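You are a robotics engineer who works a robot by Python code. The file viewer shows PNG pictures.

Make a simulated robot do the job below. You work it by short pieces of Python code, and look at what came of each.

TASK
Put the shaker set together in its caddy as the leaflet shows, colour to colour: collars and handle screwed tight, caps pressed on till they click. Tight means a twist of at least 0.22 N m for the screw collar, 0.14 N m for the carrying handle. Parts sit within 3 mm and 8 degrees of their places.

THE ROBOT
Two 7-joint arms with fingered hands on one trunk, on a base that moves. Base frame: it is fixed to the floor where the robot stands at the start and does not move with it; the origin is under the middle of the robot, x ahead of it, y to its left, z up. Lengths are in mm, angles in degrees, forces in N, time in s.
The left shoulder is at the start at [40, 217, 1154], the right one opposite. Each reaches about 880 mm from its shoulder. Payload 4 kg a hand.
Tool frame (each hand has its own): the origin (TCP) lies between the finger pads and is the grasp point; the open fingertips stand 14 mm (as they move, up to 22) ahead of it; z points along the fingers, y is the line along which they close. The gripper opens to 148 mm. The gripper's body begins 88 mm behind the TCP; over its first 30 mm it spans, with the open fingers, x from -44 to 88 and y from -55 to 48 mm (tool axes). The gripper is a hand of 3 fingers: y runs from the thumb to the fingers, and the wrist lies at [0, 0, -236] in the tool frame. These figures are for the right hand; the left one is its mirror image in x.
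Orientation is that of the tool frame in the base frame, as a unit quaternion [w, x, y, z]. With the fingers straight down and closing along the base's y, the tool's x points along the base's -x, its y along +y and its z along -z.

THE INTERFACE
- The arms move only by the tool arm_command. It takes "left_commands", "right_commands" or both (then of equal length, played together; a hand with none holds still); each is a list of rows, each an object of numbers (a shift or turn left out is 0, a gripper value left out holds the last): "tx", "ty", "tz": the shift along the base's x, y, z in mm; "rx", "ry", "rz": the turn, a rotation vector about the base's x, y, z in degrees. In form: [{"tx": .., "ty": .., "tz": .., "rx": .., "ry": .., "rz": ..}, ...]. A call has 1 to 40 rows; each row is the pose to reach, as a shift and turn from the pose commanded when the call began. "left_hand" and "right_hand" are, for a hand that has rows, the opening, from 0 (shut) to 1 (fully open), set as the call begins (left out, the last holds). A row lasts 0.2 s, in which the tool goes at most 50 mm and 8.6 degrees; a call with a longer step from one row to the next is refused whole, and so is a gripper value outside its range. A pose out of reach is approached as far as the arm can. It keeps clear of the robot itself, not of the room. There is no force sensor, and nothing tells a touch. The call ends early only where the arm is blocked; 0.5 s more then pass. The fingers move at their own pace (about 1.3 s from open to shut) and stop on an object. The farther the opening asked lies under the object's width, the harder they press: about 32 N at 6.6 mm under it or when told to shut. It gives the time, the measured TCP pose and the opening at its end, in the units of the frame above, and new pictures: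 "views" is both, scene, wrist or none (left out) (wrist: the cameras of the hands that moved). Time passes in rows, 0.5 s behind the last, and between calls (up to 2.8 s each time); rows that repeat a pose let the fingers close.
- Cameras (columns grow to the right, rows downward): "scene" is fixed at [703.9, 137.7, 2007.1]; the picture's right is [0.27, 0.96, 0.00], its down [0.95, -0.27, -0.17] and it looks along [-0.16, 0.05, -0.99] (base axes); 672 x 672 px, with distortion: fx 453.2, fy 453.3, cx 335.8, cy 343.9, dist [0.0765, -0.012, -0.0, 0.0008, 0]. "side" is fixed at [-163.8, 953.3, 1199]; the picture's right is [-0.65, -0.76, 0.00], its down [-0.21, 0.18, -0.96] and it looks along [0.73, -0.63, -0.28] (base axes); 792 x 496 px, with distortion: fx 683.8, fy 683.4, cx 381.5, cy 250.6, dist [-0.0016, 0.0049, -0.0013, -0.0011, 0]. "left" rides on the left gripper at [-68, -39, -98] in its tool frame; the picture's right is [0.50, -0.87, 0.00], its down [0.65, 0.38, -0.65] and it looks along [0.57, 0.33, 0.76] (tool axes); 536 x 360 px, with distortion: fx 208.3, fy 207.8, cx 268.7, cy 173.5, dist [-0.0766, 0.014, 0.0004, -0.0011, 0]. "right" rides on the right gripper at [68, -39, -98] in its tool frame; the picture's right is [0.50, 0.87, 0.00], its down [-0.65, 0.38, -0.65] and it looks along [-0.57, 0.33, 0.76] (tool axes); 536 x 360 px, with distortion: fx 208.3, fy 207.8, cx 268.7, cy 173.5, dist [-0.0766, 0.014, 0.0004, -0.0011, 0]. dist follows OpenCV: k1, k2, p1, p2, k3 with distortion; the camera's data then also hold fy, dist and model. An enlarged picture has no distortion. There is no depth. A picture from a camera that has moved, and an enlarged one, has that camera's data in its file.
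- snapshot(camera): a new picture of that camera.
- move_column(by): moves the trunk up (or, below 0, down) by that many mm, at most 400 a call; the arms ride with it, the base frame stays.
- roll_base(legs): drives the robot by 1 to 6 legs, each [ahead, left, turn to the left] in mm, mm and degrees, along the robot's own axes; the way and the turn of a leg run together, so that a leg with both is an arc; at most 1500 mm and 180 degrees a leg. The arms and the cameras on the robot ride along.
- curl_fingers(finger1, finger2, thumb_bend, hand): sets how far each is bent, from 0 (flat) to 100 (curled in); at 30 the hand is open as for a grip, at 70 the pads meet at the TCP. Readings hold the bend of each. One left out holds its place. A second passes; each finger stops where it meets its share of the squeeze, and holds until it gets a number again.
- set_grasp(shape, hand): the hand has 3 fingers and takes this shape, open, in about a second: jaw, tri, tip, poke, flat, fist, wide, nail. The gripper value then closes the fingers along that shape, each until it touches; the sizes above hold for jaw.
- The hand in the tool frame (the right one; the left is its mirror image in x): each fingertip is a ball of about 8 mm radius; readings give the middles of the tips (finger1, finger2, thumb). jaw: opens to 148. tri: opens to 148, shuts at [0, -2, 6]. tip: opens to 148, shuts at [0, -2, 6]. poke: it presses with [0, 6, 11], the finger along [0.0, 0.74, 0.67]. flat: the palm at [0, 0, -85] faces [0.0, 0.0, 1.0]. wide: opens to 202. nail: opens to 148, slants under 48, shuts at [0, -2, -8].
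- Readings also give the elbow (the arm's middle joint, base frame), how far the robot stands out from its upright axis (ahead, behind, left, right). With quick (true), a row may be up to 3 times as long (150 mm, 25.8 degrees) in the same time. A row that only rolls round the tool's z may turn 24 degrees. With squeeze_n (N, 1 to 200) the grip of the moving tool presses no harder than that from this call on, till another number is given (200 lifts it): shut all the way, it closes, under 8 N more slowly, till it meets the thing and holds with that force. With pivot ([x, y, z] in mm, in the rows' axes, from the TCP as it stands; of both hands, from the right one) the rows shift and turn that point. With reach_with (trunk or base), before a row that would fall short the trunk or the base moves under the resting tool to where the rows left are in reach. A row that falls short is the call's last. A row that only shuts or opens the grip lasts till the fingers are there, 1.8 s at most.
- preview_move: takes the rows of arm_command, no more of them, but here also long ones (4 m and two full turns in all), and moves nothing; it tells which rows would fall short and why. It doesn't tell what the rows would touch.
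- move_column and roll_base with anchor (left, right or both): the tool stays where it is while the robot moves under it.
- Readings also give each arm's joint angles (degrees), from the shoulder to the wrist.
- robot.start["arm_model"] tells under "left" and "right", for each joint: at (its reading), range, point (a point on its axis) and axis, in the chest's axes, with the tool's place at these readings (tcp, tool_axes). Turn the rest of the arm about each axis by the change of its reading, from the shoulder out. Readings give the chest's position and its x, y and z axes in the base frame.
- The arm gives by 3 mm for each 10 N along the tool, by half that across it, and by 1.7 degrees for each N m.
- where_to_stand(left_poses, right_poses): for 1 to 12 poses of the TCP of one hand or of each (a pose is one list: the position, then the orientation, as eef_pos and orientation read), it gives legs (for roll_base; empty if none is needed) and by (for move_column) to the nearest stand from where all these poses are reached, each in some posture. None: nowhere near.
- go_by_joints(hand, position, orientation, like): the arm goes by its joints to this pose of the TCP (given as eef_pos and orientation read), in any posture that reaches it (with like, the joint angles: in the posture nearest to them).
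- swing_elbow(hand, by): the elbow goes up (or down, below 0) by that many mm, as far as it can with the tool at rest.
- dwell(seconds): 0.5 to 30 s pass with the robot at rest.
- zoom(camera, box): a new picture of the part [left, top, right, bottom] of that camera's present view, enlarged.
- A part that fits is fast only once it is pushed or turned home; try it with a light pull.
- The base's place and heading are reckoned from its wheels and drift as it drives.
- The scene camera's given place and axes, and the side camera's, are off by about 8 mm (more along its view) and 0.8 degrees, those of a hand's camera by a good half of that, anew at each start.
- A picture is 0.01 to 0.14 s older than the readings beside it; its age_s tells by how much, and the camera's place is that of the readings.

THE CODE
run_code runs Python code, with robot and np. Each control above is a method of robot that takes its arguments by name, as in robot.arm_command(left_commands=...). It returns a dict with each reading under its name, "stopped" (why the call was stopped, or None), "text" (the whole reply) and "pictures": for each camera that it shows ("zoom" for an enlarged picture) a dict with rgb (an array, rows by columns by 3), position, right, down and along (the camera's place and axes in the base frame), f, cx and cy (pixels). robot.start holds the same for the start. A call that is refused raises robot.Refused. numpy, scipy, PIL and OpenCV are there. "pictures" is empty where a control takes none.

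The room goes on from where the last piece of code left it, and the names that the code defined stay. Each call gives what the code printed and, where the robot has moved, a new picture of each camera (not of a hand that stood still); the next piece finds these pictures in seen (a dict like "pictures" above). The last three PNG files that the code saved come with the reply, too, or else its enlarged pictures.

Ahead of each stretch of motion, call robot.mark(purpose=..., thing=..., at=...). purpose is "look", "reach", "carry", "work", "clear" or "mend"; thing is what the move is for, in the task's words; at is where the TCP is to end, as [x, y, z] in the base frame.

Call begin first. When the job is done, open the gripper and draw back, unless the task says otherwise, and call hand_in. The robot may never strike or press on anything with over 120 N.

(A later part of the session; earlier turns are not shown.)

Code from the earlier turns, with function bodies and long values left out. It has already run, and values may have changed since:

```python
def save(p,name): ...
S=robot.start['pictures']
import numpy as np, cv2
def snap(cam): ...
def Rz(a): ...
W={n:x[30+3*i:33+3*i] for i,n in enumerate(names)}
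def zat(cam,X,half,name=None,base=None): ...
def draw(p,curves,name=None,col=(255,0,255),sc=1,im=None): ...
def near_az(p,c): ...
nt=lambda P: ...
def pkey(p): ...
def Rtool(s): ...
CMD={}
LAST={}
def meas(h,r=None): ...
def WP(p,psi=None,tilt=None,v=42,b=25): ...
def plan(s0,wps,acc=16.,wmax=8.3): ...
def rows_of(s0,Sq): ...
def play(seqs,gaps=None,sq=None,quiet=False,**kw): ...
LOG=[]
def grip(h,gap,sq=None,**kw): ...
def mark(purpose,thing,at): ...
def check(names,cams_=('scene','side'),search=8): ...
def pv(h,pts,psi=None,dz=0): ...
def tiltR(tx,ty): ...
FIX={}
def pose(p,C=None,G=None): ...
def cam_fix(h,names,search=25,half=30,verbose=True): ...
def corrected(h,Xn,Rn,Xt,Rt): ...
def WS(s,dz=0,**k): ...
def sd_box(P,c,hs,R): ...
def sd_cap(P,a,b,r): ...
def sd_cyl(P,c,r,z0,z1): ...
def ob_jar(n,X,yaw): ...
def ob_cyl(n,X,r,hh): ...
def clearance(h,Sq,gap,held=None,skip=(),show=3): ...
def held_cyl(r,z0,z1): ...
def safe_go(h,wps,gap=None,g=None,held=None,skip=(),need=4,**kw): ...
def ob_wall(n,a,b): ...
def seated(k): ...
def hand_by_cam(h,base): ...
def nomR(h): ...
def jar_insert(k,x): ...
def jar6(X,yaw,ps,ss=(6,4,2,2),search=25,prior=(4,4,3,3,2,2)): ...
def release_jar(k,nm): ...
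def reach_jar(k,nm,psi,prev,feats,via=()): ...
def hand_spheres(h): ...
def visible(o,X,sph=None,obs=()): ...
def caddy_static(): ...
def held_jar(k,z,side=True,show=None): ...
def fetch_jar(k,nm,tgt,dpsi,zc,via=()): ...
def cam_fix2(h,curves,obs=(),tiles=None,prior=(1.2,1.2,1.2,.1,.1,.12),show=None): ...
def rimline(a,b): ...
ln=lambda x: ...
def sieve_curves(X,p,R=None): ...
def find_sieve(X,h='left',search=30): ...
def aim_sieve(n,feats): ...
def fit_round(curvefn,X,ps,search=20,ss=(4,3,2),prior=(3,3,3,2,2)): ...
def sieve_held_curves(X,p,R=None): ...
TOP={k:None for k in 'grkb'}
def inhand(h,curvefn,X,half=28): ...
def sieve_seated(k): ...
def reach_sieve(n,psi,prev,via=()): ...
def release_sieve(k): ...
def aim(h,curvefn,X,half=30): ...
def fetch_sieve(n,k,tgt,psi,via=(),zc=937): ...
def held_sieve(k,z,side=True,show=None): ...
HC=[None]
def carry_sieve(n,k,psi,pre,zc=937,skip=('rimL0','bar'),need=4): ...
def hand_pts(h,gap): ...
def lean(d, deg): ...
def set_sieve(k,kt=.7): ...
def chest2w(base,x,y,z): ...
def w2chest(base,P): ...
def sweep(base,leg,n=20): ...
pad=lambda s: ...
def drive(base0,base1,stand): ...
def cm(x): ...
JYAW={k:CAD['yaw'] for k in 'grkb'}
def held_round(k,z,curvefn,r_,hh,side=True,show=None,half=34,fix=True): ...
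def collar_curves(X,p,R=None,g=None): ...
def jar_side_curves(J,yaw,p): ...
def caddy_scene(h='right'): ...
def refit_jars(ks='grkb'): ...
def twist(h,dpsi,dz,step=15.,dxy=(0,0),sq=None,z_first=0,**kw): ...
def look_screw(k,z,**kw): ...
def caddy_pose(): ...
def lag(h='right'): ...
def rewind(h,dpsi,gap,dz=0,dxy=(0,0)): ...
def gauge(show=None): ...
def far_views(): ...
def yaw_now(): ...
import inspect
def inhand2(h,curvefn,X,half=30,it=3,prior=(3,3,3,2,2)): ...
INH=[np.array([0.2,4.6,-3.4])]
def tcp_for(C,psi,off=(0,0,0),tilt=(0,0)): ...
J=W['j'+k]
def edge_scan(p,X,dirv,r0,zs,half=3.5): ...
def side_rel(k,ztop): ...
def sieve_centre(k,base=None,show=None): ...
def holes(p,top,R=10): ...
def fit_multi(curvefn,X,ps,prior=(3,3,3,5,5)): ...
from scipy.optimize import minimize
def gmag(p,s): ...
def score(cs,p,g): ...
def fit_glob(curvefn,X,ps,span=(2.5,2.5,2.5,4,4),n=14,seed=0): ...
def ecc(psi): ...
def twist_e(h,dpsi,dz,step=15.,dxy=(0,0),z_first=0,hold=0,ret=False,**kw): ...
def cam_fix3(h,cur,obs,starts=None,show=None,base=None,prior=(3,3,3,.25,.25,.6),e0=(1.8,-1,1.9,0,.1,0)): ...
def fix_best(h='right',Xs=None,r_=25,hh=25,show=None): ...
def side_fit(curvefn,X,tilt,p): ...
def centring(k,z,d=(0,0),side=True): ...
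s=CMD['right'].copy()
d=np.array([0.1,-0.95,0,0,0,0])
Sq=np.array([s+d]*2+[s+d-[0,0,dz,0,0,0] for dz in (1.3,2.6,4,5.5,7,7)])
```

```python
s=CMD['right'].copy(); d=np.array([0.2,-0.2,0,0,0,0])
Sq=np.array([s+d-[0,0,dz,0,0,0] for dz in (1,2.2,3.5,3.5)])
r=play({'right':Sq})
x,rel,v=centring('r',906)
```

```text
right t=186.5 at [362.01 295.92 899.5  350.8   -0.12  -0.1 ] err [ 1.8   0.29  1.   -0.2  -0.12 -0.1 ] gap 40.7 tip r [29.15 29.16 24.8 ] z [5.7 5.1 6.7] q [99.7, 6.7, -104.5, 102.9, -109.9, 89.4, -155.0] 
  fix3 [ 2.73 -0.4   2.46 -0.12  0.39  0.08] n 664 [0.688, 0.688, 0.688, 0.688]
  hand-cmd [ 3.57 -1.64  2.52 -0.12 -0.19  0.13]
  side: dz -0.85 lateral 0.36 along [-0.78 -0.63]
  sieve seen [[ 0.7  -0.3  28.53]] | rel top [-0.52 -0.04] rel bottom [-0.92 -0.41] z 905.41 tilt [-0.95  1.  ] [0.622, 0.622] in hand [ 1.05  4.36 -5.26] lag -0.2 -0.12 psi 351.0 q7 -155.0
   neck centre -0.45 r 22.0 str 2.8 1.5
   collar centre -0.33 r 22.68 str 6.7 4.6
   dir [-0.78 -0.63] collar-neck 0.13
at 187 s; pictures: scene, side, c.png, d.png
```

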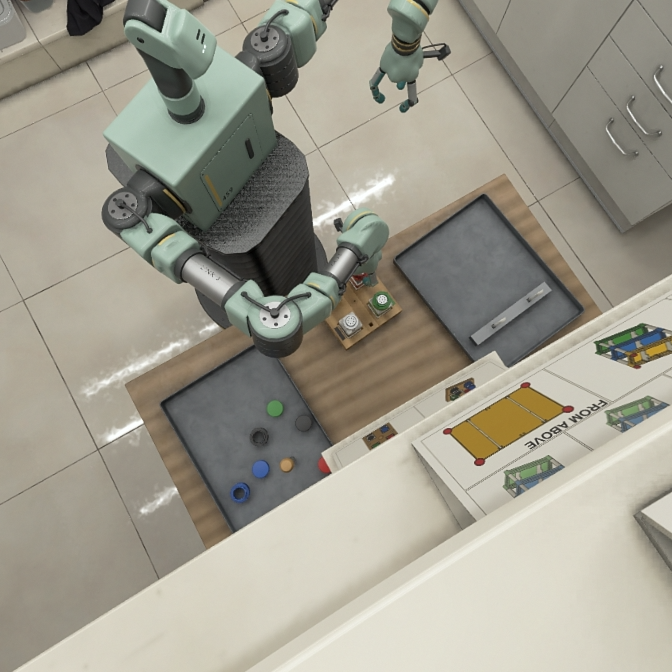

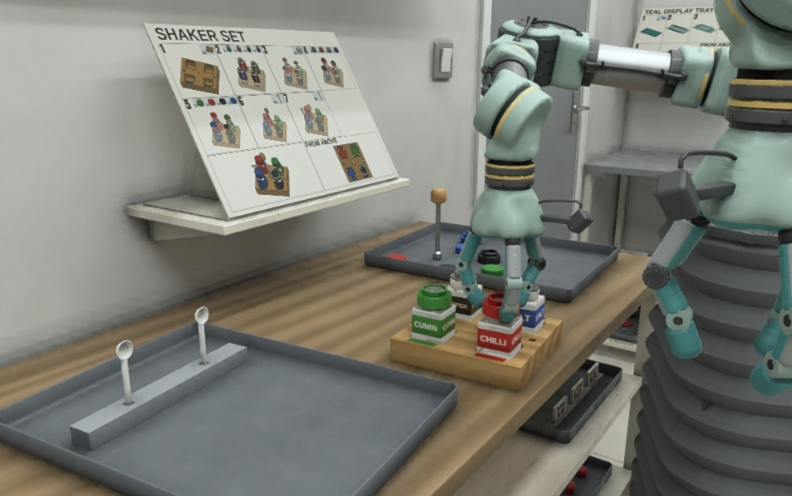

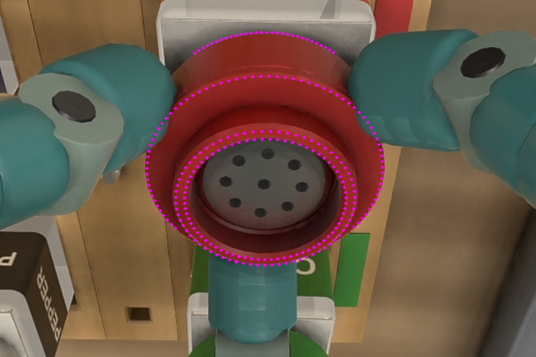

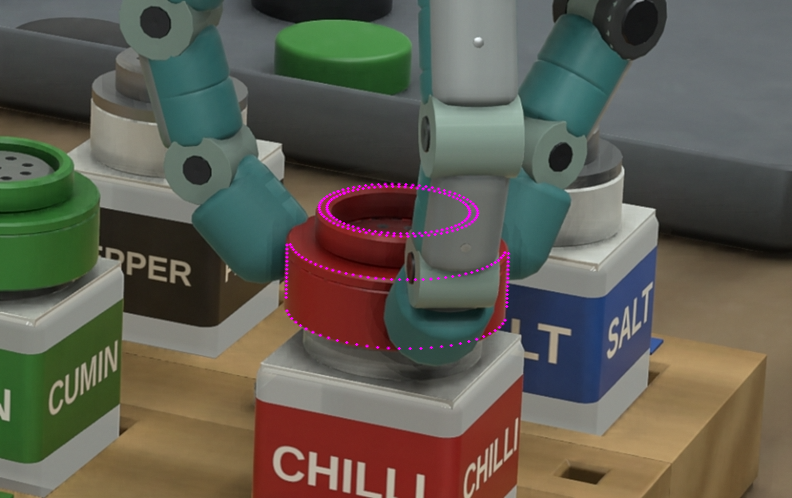

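```python
INH[0]=np.array([0.8,4.5,-4.8])
Sq=twist_e('right',-335,-2.8,step=15,z_first=-0.6,hold=1,ret=True)
try: print(robot.preview_move(right_commands=rows_of(CMD['right'],Sq))['text'][:300])
except robot.Refused as ex: print('ref',ex)
c=clearance('right',Sq,41,skip=('topr','flr','jr'))
mark('work','red screw collar',Sq[-1,:3])
try: r=play({'right':Sq})
except robot.Refused as ex:
    print('refused',str(ex)[:200]); r=twist_e('right',-330,-2.75,step=8.5,z_first=-0.6)
x,rel,v=centring('r',902.5)
```

```text
every row is in reach
right fingertips at the last pose, as now bent (base frame): [[338.0, 305.0, 890.0], [387.0, 319.0, 890.0], [373.0, 274.0, 889.0]]
  clear [(20.4, 'topg', 'f2.1', np.float64(16.2)), (29.2, 'flb', 'f1.1', np.float64(5.2)), (29.2, 'flg', 'f2.1', np.float64(16.2))]
right t=191.8 at [362.41 295.12 895.4   15.96  -0.24   0.08] err [ 0.27 -0.98  0.3  -0.04 -0.24  0.08] gap 41.4 tip r [29.03 28.73 24.8 ] z [4.8 5.6 6.7] q [76.1, 7.1, -76.6, 102.9, -149.1, 131.2, 156.7] 
  fix3 [ 2.78 -2.38  1.74  0.18  0.06  0.71] n 850 [0.56, 0.559, 0.559, 0.559]
  hand-cmd [ 3.37 -2.35  1.51  0.79  0.06  0.07]
  side: dz 0.18 lateral 1.33 along [-0.78 -0.63]
  sieve seen [[ 0.2 -1.2 35.6]] | rel top [-0.53  0.04] rel bottom [-0.91 -0.16] z 902.54 tilt [-0.51  0.98] [0.625, 0.599] in hand [ 1.32  4.53 -5.75] lag -0.04 0.79 psi 16.0 q7 156.7
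   neck centre -0.48 r 21.73 str 0.4 4.0
   collar centre 2.65 r 24.2 str 3.1 3.3
   dir [-0.78 -0.63] collar-neck 3.13
at 192 s; pictures: scene, right, side, c.png, d.png
```

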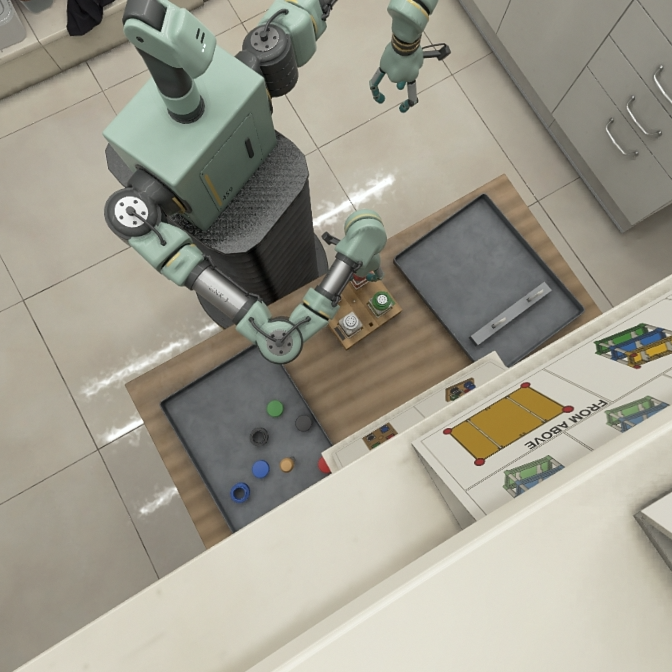

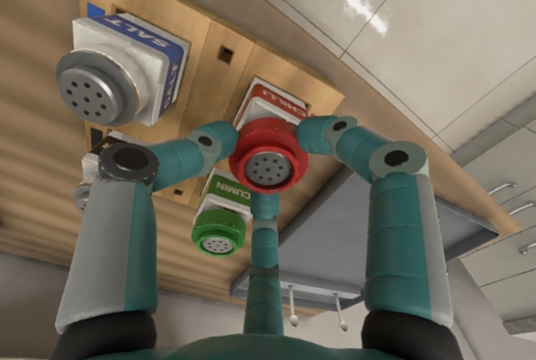

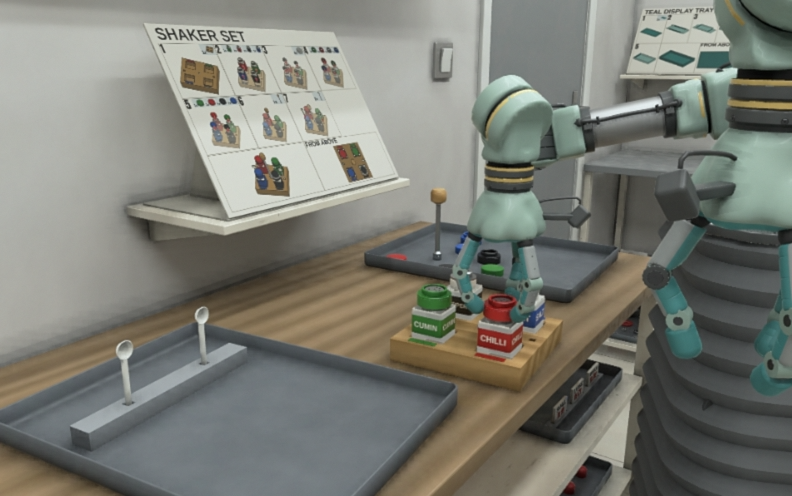

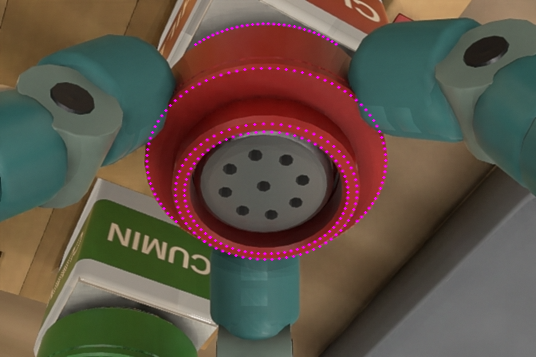

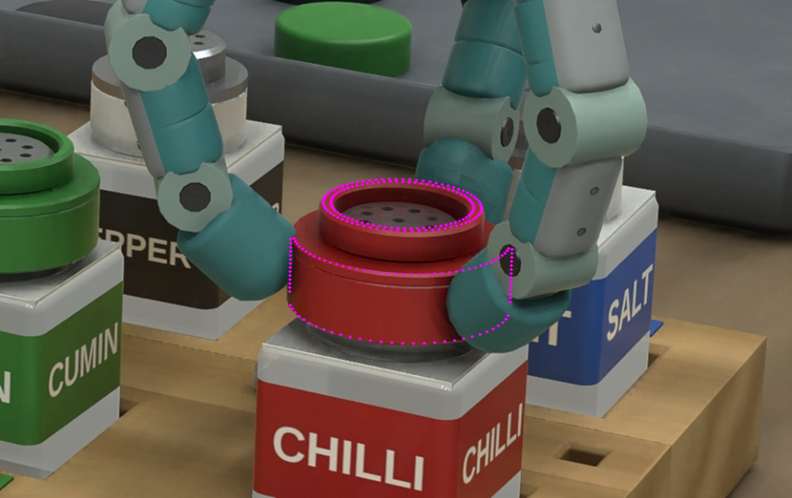

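```python
s=CMD['right']; dxy=np.array([359.8,300.7])-s[:2]; print(dxy)
r=rewind('right',275,62,dz=0,dxy=dxy)
r=grip('right',0,12)
x,rel,v=centring('r',902.5)
```

```text
[-2.33  4.6 ]
right t=195.9 at [362.54 300.32 893.9  291.24  -0.29  -0.22] err [ 2.74 -0.38 -1.2   0.24 -0.29 -0.22] gap 62.9 tip r [39.11 39.43 38.7 ] z [5.1 5.3 5. ] q [101.9, 5.2, -108.3, 101.9, -106.0, 84.4, -94.4] 
right t=197.3 at [362.74 300.52 894.   291.08  -0.2   -0.28] err [ 2.94 -0.18 -1.1   0.08 -0.2  -0.28] gap 41.6 tip r [25.68 31.85 29.9 ] z [5.3 4.8 5.9] q [101.9, 5.2, -108.3, 101.8, -106.0, 84.5, -94.3] 
  fix3 [-0.11 -0.6   1.46  0.06  0.11 -0.15] n 886 [0.728, 0.728, 0.728, 0.728]
  hand-cmd [ 1.97 -1.29  0.55  0.05 -0.27 -0.23]
  side: dz 0.14 lateral 0.39 along [-0.78 -0.63]
  sieve seen [[ 0.8 -0.9 31.3]] | rel top [-0.64  0.1 ] rel bottom [-0.73  0.44] z 902.7 tilt [0.87 0.23] [0.645, 0.645] in hand [-1.62  1.27 -6.91] lag 0.08 0.05 psi 291.0 q7 -94.3
   neck centre 2.9 r 18.4 str 2.1 0.3
   collar centre -2.2 r 23.45 str 2.0 3.6
   dir [-0.78 -0.63] collar-neck -5.1
at 197 s; pictures: scene, right, side, c.png, d.png
```

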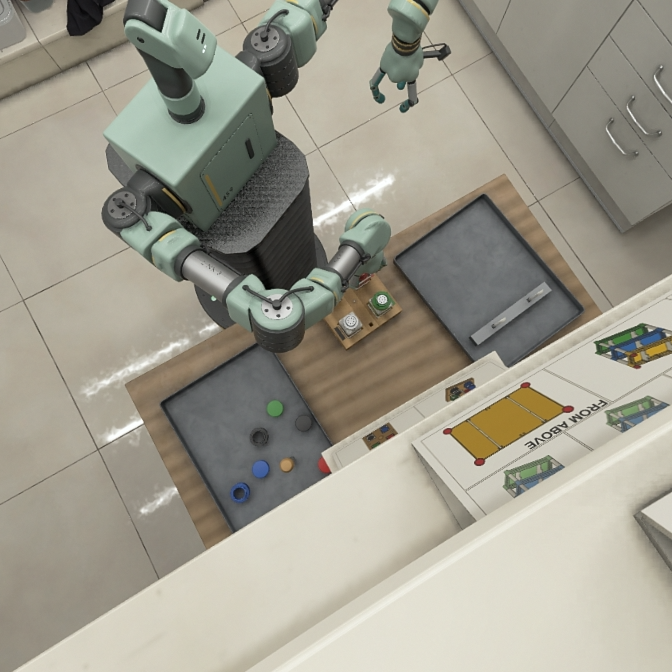

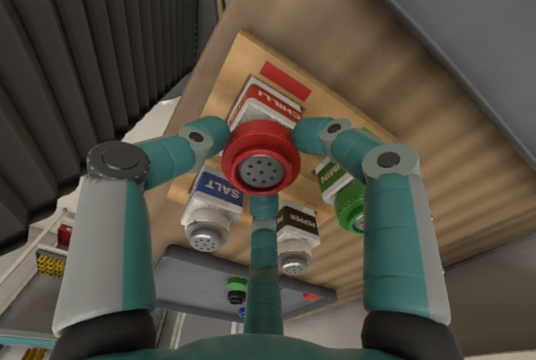

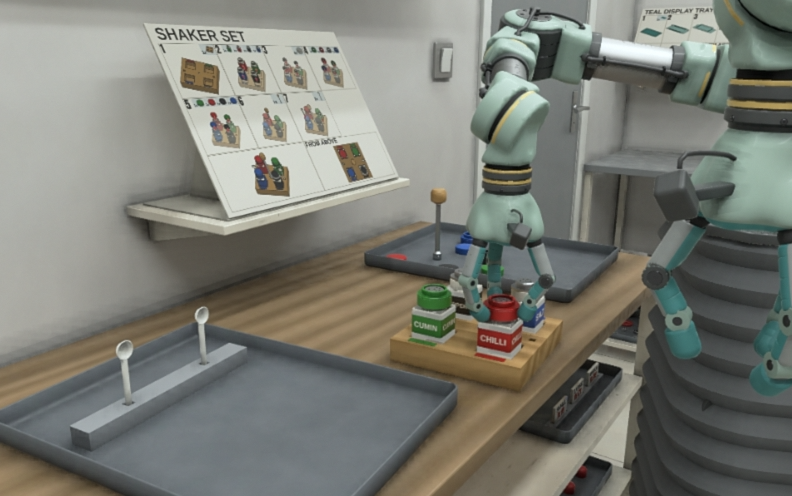

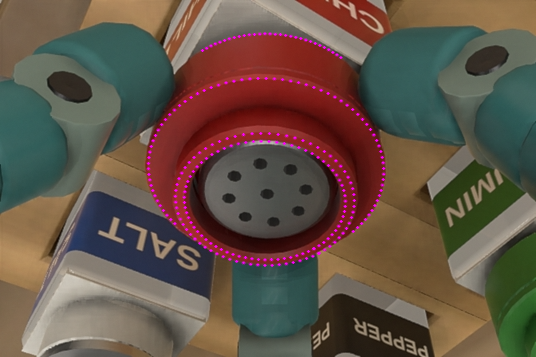

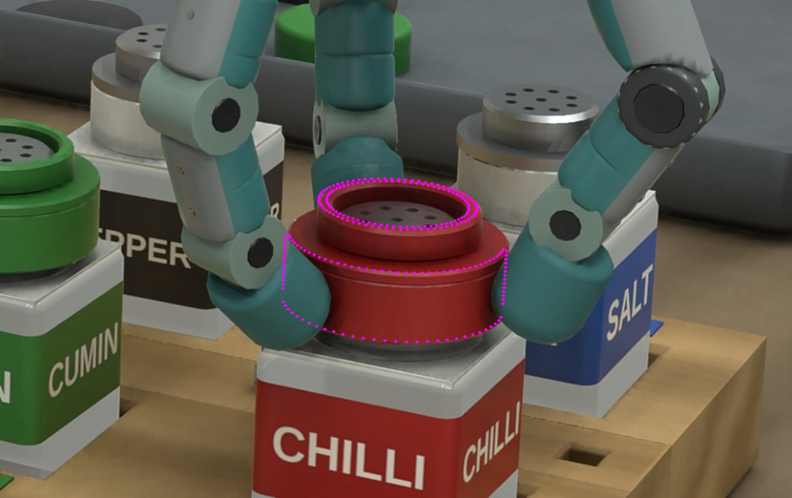

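```python
caddy_pose()
INH[0]=np.array([-2.0,0.7,-6.9])
r=twist_e('right',-225,-1.9,step=15,z_first=0,hold=2)
x,rel,v=centring('r',900.8); caddy_pose(); print(r['right_fingertips'])
```

```text
caddy moved [-0.03 -0.02 -0.06] 0.27 495
right t=201.2 at [362.81 296.42 893.1   65.97  -0.06   0.1 ] err [ 1.82 -0.55 -0.1  -0.03 -0.06  0.1 ] gap 41.6 tip r [25.52 29.38 28.3 ] z [4.8 4.8 5.7] q [81.7, 8.0, -84.3, 102.6, -137.1, 118.4, 115.6] 
  fix3 [ 4.1   1.65  2.49 -0.05  0.26 -0.1 ] n 301 [0.656, 0.656, 0.656, 0.656]
  hand-cmd [ 4.07  0.22  1.14  0.07 -0.    0.41]
  side: dz 0.87 lateral -0.98 along [-0.78 -0.63]
  sieve seen [[ 2.1   1.7  47.77]] | rel top [-0.38 -1.69] rel bottom [-1.01 -1.72] z 902.64 tilt [-0.07  1.59] [0.705, 0.705] in hand [-1.55  0.88 -7.43] lag -0.03 0.07 psi 66.0 q7 115.6
   neck centre 1.98 r 20.48 str 2.1 2.5
   collar centre 0.73 r 21.93 str 3.3 1.6
   dir [-0.78 -0.63] collar-neck -1.25
  caddy moved [-0.03 -0.03 -0.06] 0.26 512
[[23.3, 10.4, 4.8], [-25.5, 14.6, 4.8], [0.1, -28.3, 5.7]]
at 201 s; pictures: scene, right, side, c.png, d.png
```

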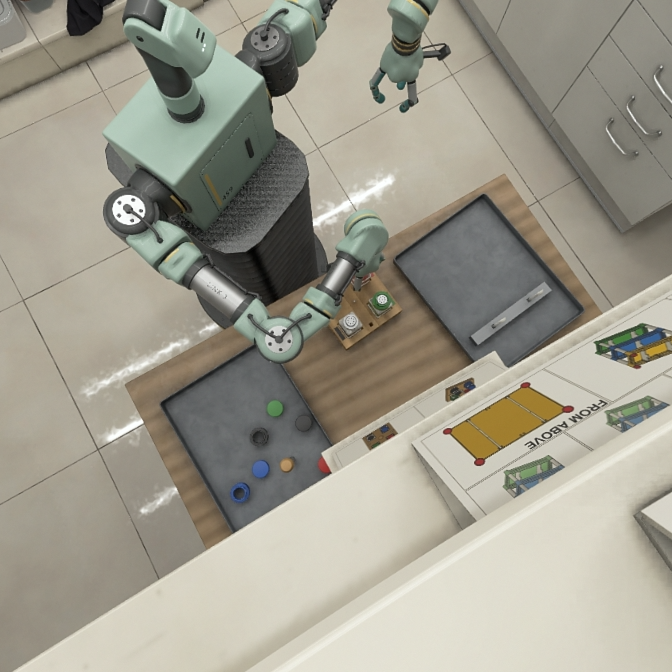

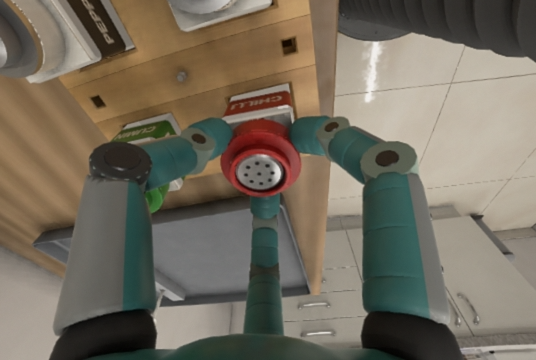

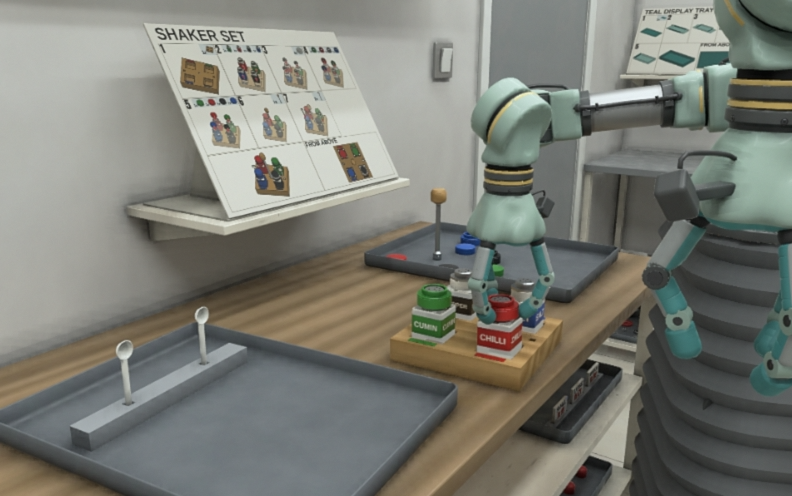

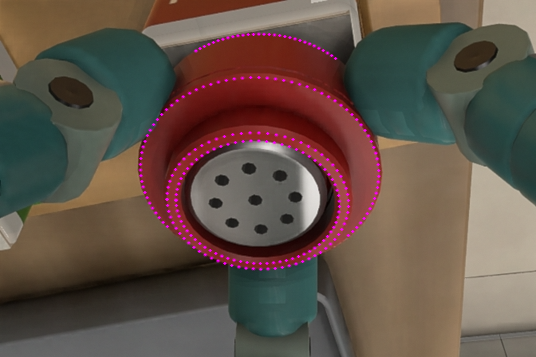

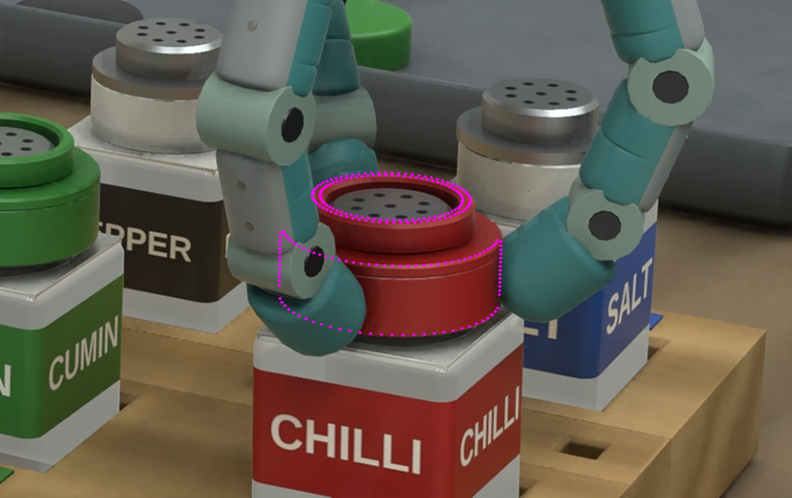

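```python
def tighten(h='right',step=14,maxn=4,thr=.5,first=None):
    for i in range(maxn):
        kw=first if (first and i==0) else {}
        Sq=twist_e(h,-step,-step/120+kw.get('dz',0),dxy=kw.get('dxy',(0,0)),hold=2,ret=True); r=play({h:Sq},quiet=True)
        l=lag(h); print('  psi',round(CMD[h][3],1),'lag',round(l,2),'tips',r[h+'_fingertips'],'q7',r[h+'_joint angles'][6])
        if l>thr: return True
    return False
ok=tighten(first=dict(dz=-1.4,dxy=(-1.2,-0.4)),maxn=3)
x,rel,v=centring('r',900.8); caddy_pose()
```

```text
psi 52.0 lag 0.61 tips [[23.7, 10.1, 4.9], [-24.1, 14.5, 4.5], [0.1, -28.3, 5.7]] q7 127.6
  fix3 [ 2.74  1.11  1.97  0.09  0.15 -0.32] n 441 [0.555, 0.555, 0.555, 0.531]
  hand-cmd [ 4.65 -0.24  1.96  0.6   0.38  0.19]
  side: dz 0.58 lateral 0.81 along [-0.78 -0.63]
  sieve seen [[ 1.1  -0.2  51.27]] | rel top [-0.69 -1.34] rel bottom [-1.08 -1.01] z 902.19 tilt [0.84 0.99] [0.666, 0.665] in hand [-0.74  0.91 -7.96] lag 0.61 0.6 psi 52.0 q7 127.6
   neck centre 0.48 r 21.88 str 2.9 0.8
   collar centre 0.23 r 22.38 str 2.7 3.9
   dir [-0.78 -0.63] collar-neck -0.25
  caddy moved [-0.03 -0.03 -0.06] 0.27 500
at 202 s; pictures: scene, right, side, c.png, d.png
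```

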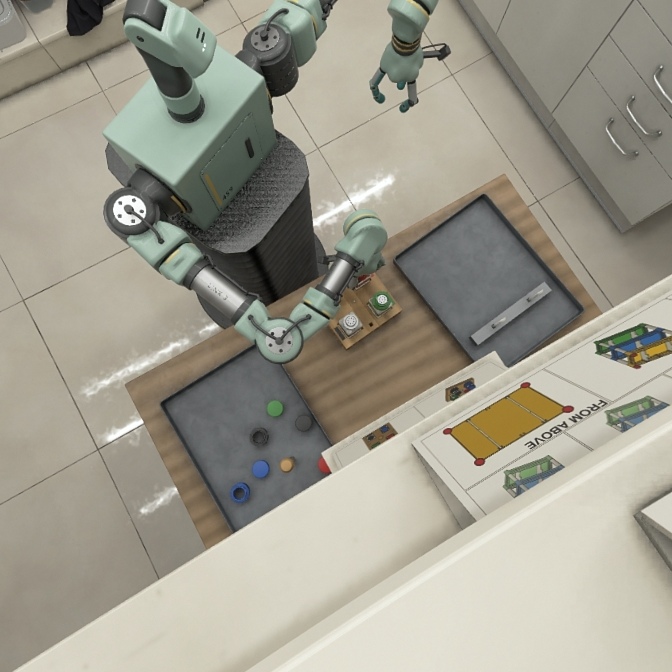

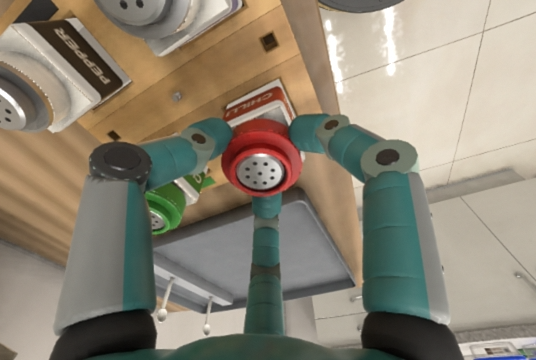

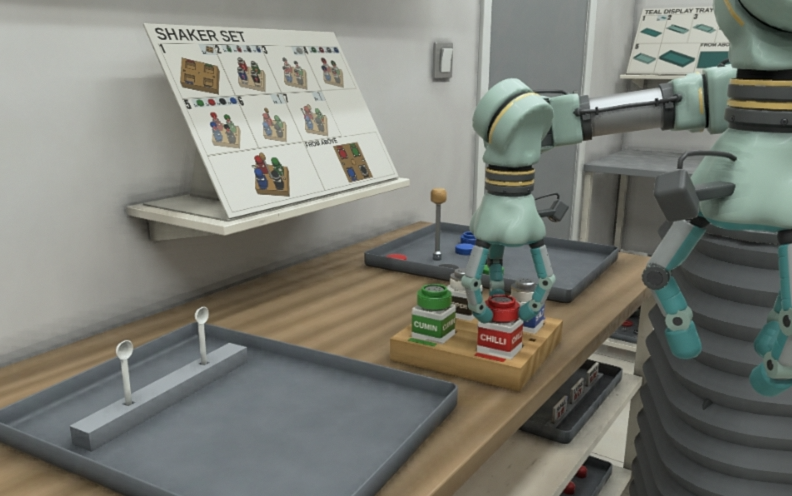

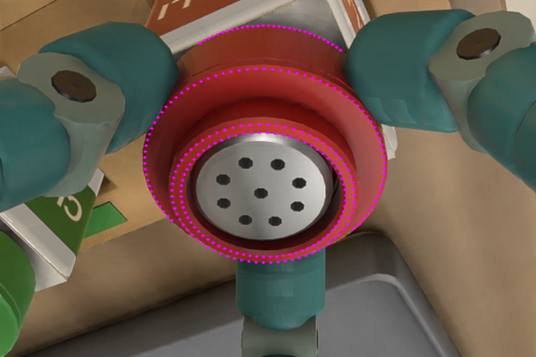

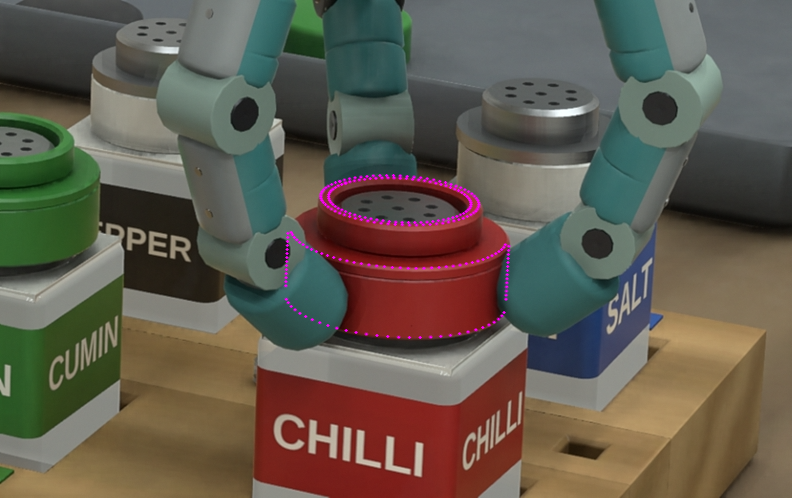

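```python
Sq=twist_e('right',-3,0,hold=1,ret=True); r=play({'right':Sq}); l0=lag(); base,e=fix_best(Xs=np.r_[J[:2],901]); y0=HC[0][3]
mark('clear','red screw collar',CMD['right'][:3])
r=grip('right',64); l1=lag(); base,e=fix_best(Xs=np.r_[J[:2],901]); y1=HC[0][3]
print('loaded',l0,y0,'released',l1,y1)
x,rel,v=centring('r',900.6); caddy_pose(); refit_jars('r')
```

```text
right t=203.3 at [361.51 295.63 892.6   49.69   0.1    0.05] err [ 2.32 -1.09  0.92  0.69  0.1   0.05] gap 41.9 tip r [26.14 28.13 28.3 ] z [4.8 4.5 5.7] q [79.8, 7.9, -82.1, 103.2, -140.6, 121.6, 130.2] 
  fix3 [ 3.58  0.9   1.9   0.11  0.12 -0.19] n 527 [0.546, 0.546, 0.546, 0.546]
  hand-cmd [ 4.65 -0.59  2.34  0.72  0.43  0.15]
right t=204.5 at [362.01 296.02 893.    48.82  -0.1   -0.05] err [ 2.83 -0.69  1.32 -0.18 -0.1  -0.05] gap 63.8 tip r [39.27 40.42 40.11] z [5.9 5.4 6. ] q [79.7, 7.9, -82.1, 103.2, -140.8, 121.9, 130.9] 
  fix3 [ 2.77  0.59  2.32  0.09  0.17 -0.02] n 694 [0.607, 0.607, 0.607, 0.607]
  hand-cmd [ 4.84 -1.51  1.61 -0.09  0.24  0.09]
loaded 0.6889829198048574 0.7203187415175449 released -0.18357366190422653 -0.09129489681394176
  fix3 [ 2.78  0.6   2.31  0.09  0.17 -0.02] n 696 [0.606, 0.606, 0.606, 0.606]
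  hand-cmd [ 4.86 -1.51  1.6  -0.09  0.23  0.1 ]
  side: dz -0.39 lateral 1.06 along [-0.78 -0.63]
  sieve seen [[-0.7  -0.6  59.33]] | rel top [-0.35 -0.04] rel bottom [-0.34 -0.09] z 900.62 tilt [-0.14 -0.03] [0.634, 0.634] in hand [-1.25  3.27 -7.71] lag -0.18 -0.09 psi 49.0 q7 130.9
   neck centre 0.18 r 20.58 str 0.4 2.4
   collar centre 1.25 r 23.5 str 6.3 4.3
   dir [-0.78 -0.63] collar-neck 1.08
  caddy moved [-0.03 -0.04 -0.06] 0.28 494
 jar r [17.68  0.01 -0.02  0.02] 0.24
at 205 s; pictures: scene, right, side, c.png, d.png
```

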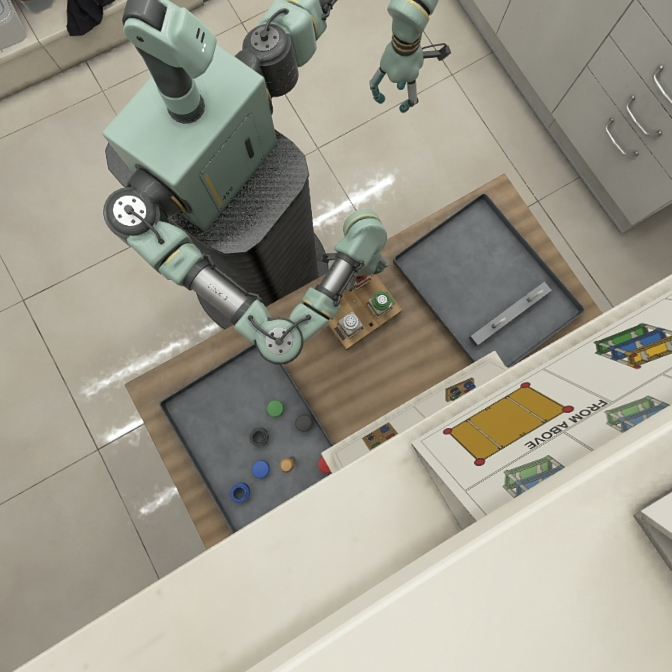

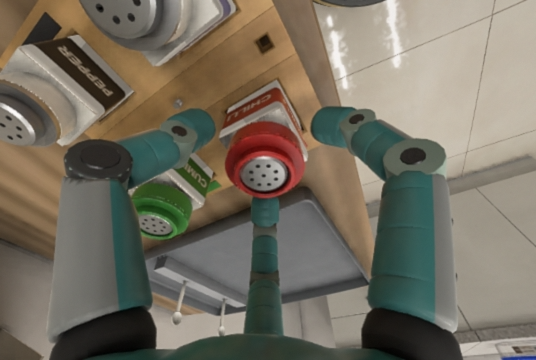

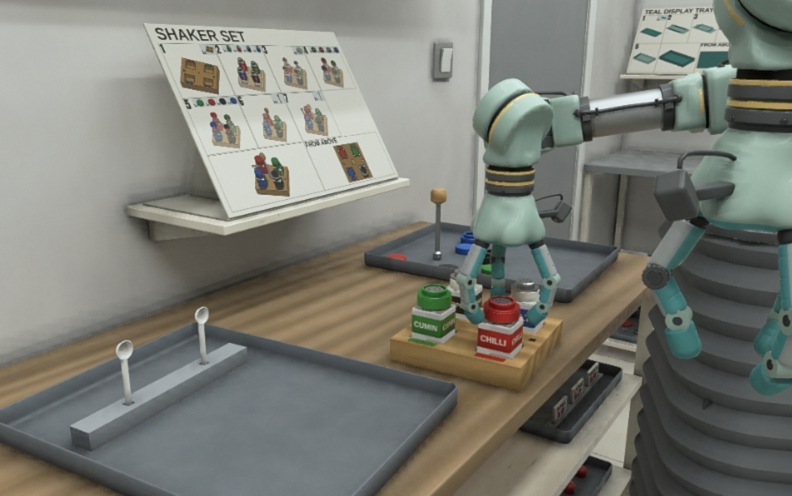

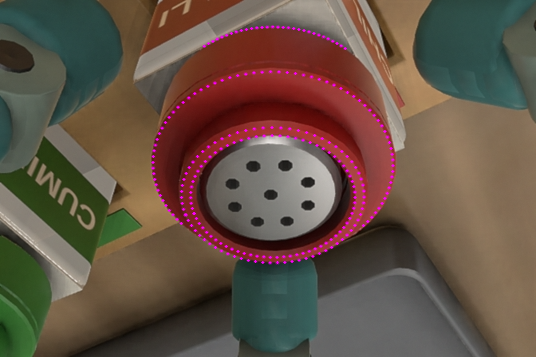

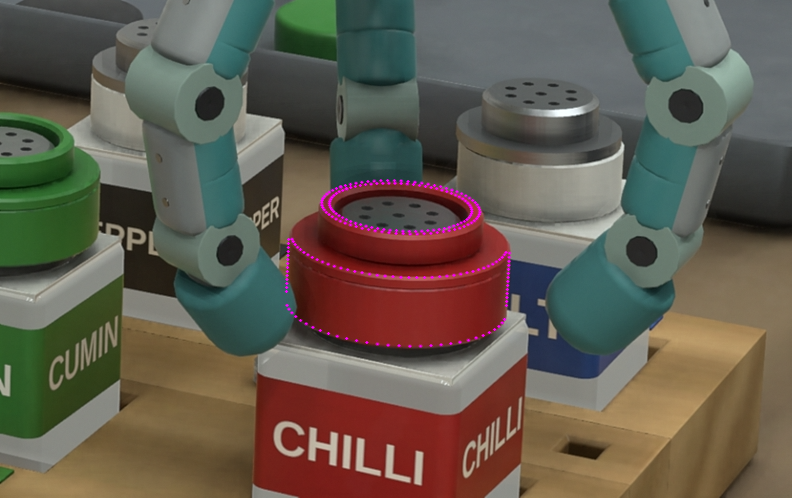

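```python
def shift_jar(k,d):
    W['j'+k]=W['j'+k]+np.r_[d,0]; ob_jar('j'+k,W['j'+k],JYAW[k])
shift_jar('r',[-0.7,-0.5]); W['Cr']=np.r_[W['jr'][:2],900.5]; TOP['r']='collar'; ob_cyl('topr',W['Cr'],23.4,22.6)
check(['ck','cb'])
X=W['ck']; s=CMD['right']
wps=[WP([s[0],s[1],940],psi=54,b=22),WP([560,90,942],psi=85,b=80),WP([X[0]-12,X[1]+4,890],psi=103,b=35),WP([X[0],X[1],850],psi=108)]
Sq=plan(s,wps); print(len(Sq)); clearance('right',Sq,66,skip=('topr','flr','jr'),show=5)
clearance('right',np.array([[X[0],X[1],850,108,0,0],[X[0],X[1],821,108,0,0]]),66,skip=('ck',),show=5)
print(pv('right',[[X[0],X[1],850,108],[X[0],X[1],821,108],[484,239,940,280],[484,239,900,280],[484,239,900,180],[484,239,900,90],[484,239,900,0]]))
```

```text
ck scene (0.62, array([0.12, 0.19])) | ck side (0.12, array([6.36, 1.51])) | 
cb scene (0.7, array([ 0.05, -0.09])) | cb side (0.31, array([0.18, 0.73])) | 
18
  clear [(16.2, 'ck', 'f2.0', np.float64(17.0)), (24.4, 'pg', 'f1.0', np.float64(17.0)), (26.5, 'topb', 'f0.0', np.float64(4.2)), (29.4, 'handle', 'f2.2', np.float64(15.5)), (29.6, 'pb', 'f2.0', np.float64(17.0))]
  clear [(4.6, 'pg', 'f1.0', np.float64(1.0)), (17.2, 'pb', 'f2.1', np.float64(1.0)), (33.5, 'handle', 'f2.2', np.float64(0.0)), (61.6, 'pk', 'f1.1', np.float64(1.0)), (85.5, 'cb', 'f2.1', np.float64(1.0))]
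every row is in reach
at 205 s; pictures: scene, side, 1359_zoom.png, 1360_zoom.png, 1361_zoom.png
```

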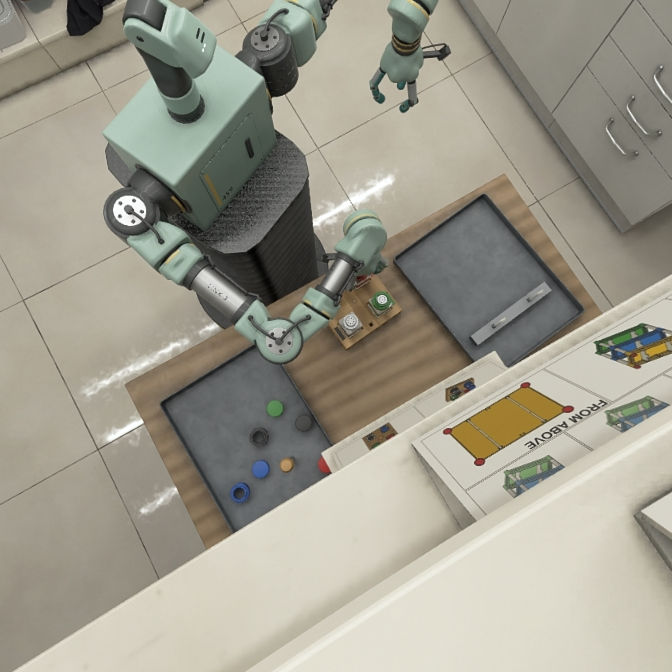

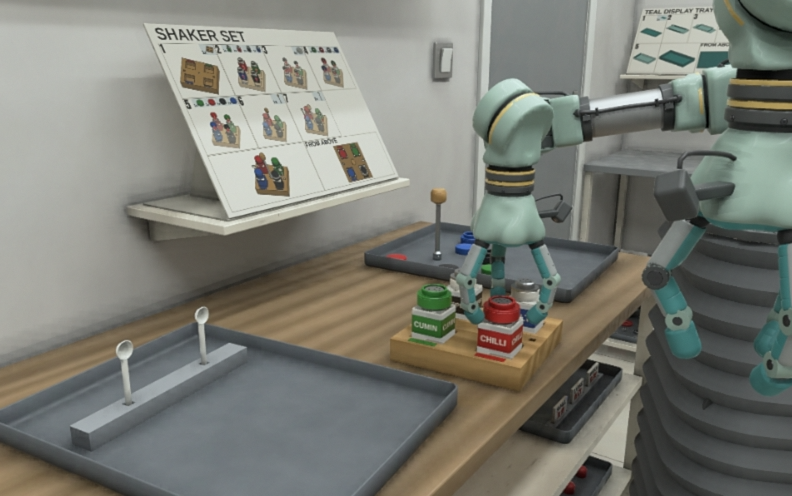

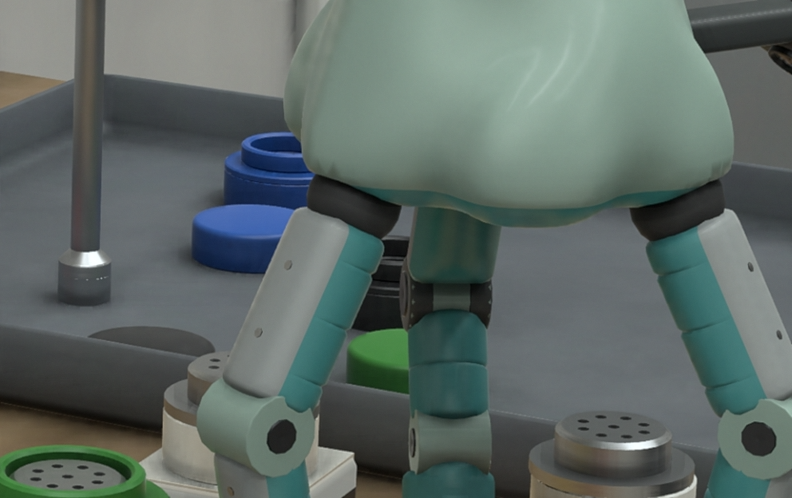

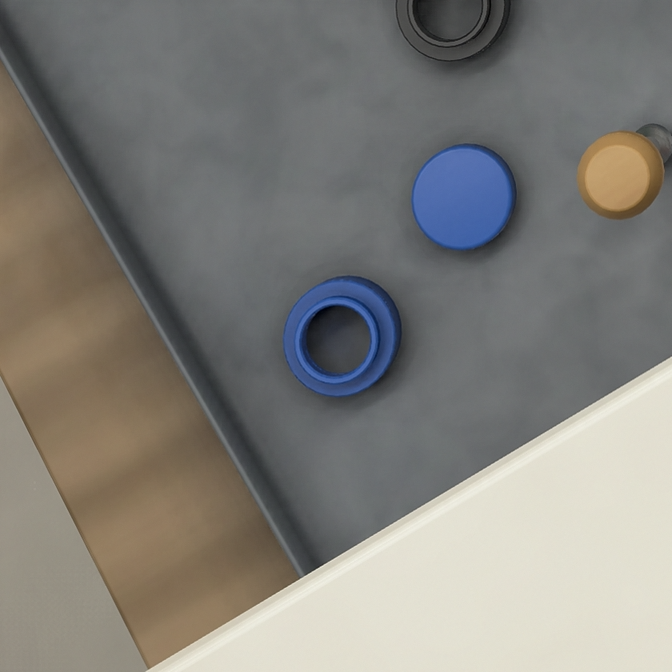

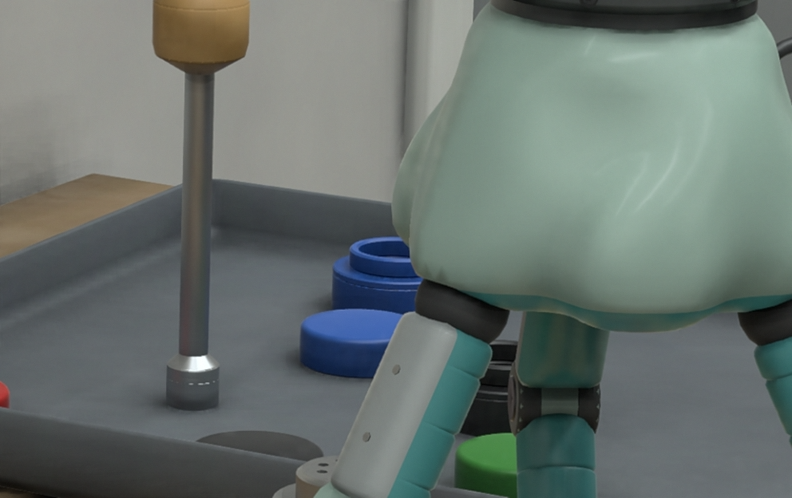

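```python
for ps_ in (85,95,120,130,140,150):
    print(ps_,end=''); clearance('right',np.array([[X[0],X[1],850,ps_,0,0],[X[0],X[1],821,ps_,0,0]]),62,skip=('ck',),show=3)
Xb=W['cb']; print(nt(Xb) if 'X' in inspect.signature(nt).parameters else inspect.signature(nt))
for ps_ in range(0,360,20):
    print(ps_,end=''); clearance('right',np.array([[Xb[0],Xb[1],850,ps_,0,0],[Xb[0],Xb[1],821,ps_,0,0]]),62,skip=('cb','ck'),show=3)
```

```text
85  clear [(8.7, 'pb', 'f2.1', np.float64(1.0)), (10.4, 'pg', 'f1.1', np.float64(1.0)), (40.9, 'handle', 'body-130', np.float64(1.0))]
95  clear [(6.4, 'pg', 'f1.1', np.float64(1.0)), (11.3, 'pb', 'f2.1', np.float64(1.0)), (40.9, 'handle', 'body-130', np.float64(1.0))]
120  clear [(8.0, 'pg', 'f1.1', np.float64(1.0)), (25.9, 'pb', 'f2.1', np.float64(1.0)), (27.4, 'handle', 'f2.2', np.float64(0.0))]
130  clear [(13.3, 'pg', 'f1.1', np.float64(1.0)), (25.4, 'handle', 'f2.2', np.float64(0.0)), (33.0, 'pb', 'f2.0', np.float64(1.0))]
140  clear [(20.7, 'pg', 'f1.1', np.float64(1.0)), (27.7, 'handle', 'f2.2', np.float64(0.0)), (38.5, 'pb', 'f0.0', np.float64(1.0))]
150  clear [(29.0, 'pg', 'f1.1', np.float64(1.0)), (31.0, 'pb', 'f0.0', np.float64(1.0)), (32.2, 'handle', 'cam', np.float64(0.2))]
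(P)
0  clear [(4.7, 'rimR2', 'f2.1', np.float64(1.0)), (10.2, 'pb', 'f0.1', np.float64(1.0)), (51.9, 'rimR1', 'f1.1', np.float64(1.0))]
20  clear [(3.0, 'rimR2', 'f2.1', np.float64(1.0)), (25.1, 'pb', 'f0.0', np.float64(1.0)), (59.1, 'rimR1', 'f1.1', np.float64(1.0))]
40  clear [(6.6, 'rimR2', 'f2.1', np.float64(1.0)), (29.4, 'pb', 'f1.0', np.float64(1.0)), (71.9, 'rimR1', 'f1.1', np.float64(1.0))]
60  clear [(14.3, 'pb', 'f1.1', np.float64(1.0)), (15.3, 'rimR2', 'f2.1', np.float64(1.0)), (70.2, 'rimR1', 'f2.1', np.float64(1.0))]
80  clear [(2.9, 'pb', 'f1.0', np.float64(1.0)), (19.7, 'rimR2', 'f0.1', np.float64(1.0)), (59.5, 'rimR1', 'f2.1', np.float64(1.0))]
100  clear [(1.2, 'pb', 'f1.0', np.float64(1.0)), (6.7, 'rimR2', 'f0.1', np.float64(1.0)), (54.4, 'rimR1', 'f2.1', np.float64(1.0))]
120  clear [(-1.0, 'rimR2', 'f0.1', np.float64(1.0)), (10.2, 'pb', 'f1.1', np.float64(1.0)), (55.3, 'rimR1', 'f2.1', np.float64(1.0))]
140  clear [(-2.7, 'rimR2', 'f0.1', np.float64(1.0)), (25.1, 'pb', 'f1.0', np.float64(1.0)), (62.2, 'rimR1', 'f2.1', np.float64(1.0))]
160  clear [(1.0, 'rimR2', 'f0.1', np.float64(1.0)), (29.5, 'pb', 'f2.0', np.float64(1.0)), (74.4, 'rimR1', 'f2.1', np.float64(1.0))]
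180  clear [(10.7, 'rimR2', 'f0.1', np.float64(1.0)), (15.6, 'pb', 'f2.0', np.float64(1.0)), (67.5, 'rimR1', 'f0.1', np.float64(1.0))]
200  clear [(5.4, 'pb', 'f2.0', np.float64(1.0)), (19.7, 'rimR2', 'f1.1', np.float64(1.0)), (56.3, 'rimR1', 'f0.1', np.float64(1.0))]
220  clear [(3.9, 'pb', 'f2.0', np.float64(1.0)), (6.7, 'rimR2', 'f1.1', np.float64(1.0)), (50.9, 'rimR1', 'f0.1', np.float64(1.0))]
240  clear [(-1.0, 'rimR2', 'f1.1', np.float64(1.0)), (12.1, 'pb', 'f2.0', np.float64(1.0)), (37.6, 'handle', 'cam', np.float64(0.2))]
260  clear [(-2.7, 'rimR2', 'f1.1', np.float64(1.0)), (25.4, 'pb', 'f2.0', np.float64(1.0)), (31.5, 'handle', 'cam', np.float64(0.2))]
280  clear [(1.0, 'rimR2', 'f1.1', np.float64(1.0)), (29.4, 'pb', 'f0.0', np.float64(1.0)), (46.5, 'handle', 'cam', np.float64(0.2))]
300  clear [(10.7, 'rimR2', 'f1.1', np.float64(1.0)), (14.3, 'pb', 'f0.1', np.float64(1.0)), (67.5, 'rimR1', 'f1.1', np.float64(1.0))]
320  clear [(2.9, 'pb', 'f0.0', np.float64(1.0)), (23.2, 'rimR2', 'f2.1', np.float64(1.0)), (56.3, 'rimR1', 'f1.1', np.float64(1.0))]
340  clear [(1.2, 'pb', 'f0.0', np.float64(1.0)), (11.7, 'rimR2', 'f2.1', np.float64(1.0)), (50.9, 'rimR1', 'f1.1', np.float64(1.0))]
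at 205 s; pictures: none, as the robot has not moved
```

```python
BIAS=np.array([0.7,1.7,0])
def aim2(h,curvefn,X,half=30,psi=None):
    base=snap(h); FIX.pop(pkey(base),None); p=zat(h,X-[0,0,4],half,base=base)
    x,e,ims=fit_round(curvefn,X,[p],search=30,prior=(3,3,1.5,.2,.2)); hb=hand_by_cam(h,base); T=CMD[h][:3]+x[:3]-hb[:3]-Rtool(hb)@BIAS
    print('  seen at',x[:3]-X,'aim - map',T-X,round(e,2)); save(ims[0],'c.png'); assert e<.5 and np.linalg.norm(x[:3]-X)<4,'part not where it was'
    return X+(T-X)*[.8,.8,.5]
X=W['ck']; s=CMD['right']
mark('reach','black screw collar',X-[0,0,4.4])
wps=[WP([s[0],s[1],940],psi=54,b=22),WP([560,90,942],psi=105,b=80),WP([X[0]-12,X[1]+4,890],psi=135,b=35),WP([X[0],X[1],850],psi=140)]
r=safe_go('right',wps,gap=64,skip=('topr','flr','jr'),post=1)
tgt=aim2('right',collar_curves,X); print(tgt)
```

```text
clear [(15.6, 'ck', 'f2.0', np.float64(18.0)), (24.2, 'handle', 'f2.2', np.float64(16.8)), (26.5, 'topb', 'f0.0', np.float64(5.2))]
right t=209.0 at [696.28 -70.42 850.4  139.76   0.08   0.21] err [-0.07 -2.65  0.4  -0.24  0.08  0.21] gap 63.8 tip r [41.16 40.42 40.11] z [6.7 5.4 6. ] q [88.1, 69.2, -99.7, 95.3, -119.7, 93.9, -14.0] 
  seen at [-1.69 -1.86 -0.55] aim - map [-1.61  3.44 -0.93] 0.24
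[695.07 -65.01 825.13]
at 209 s; pictures: scene, right, side, c.png
```

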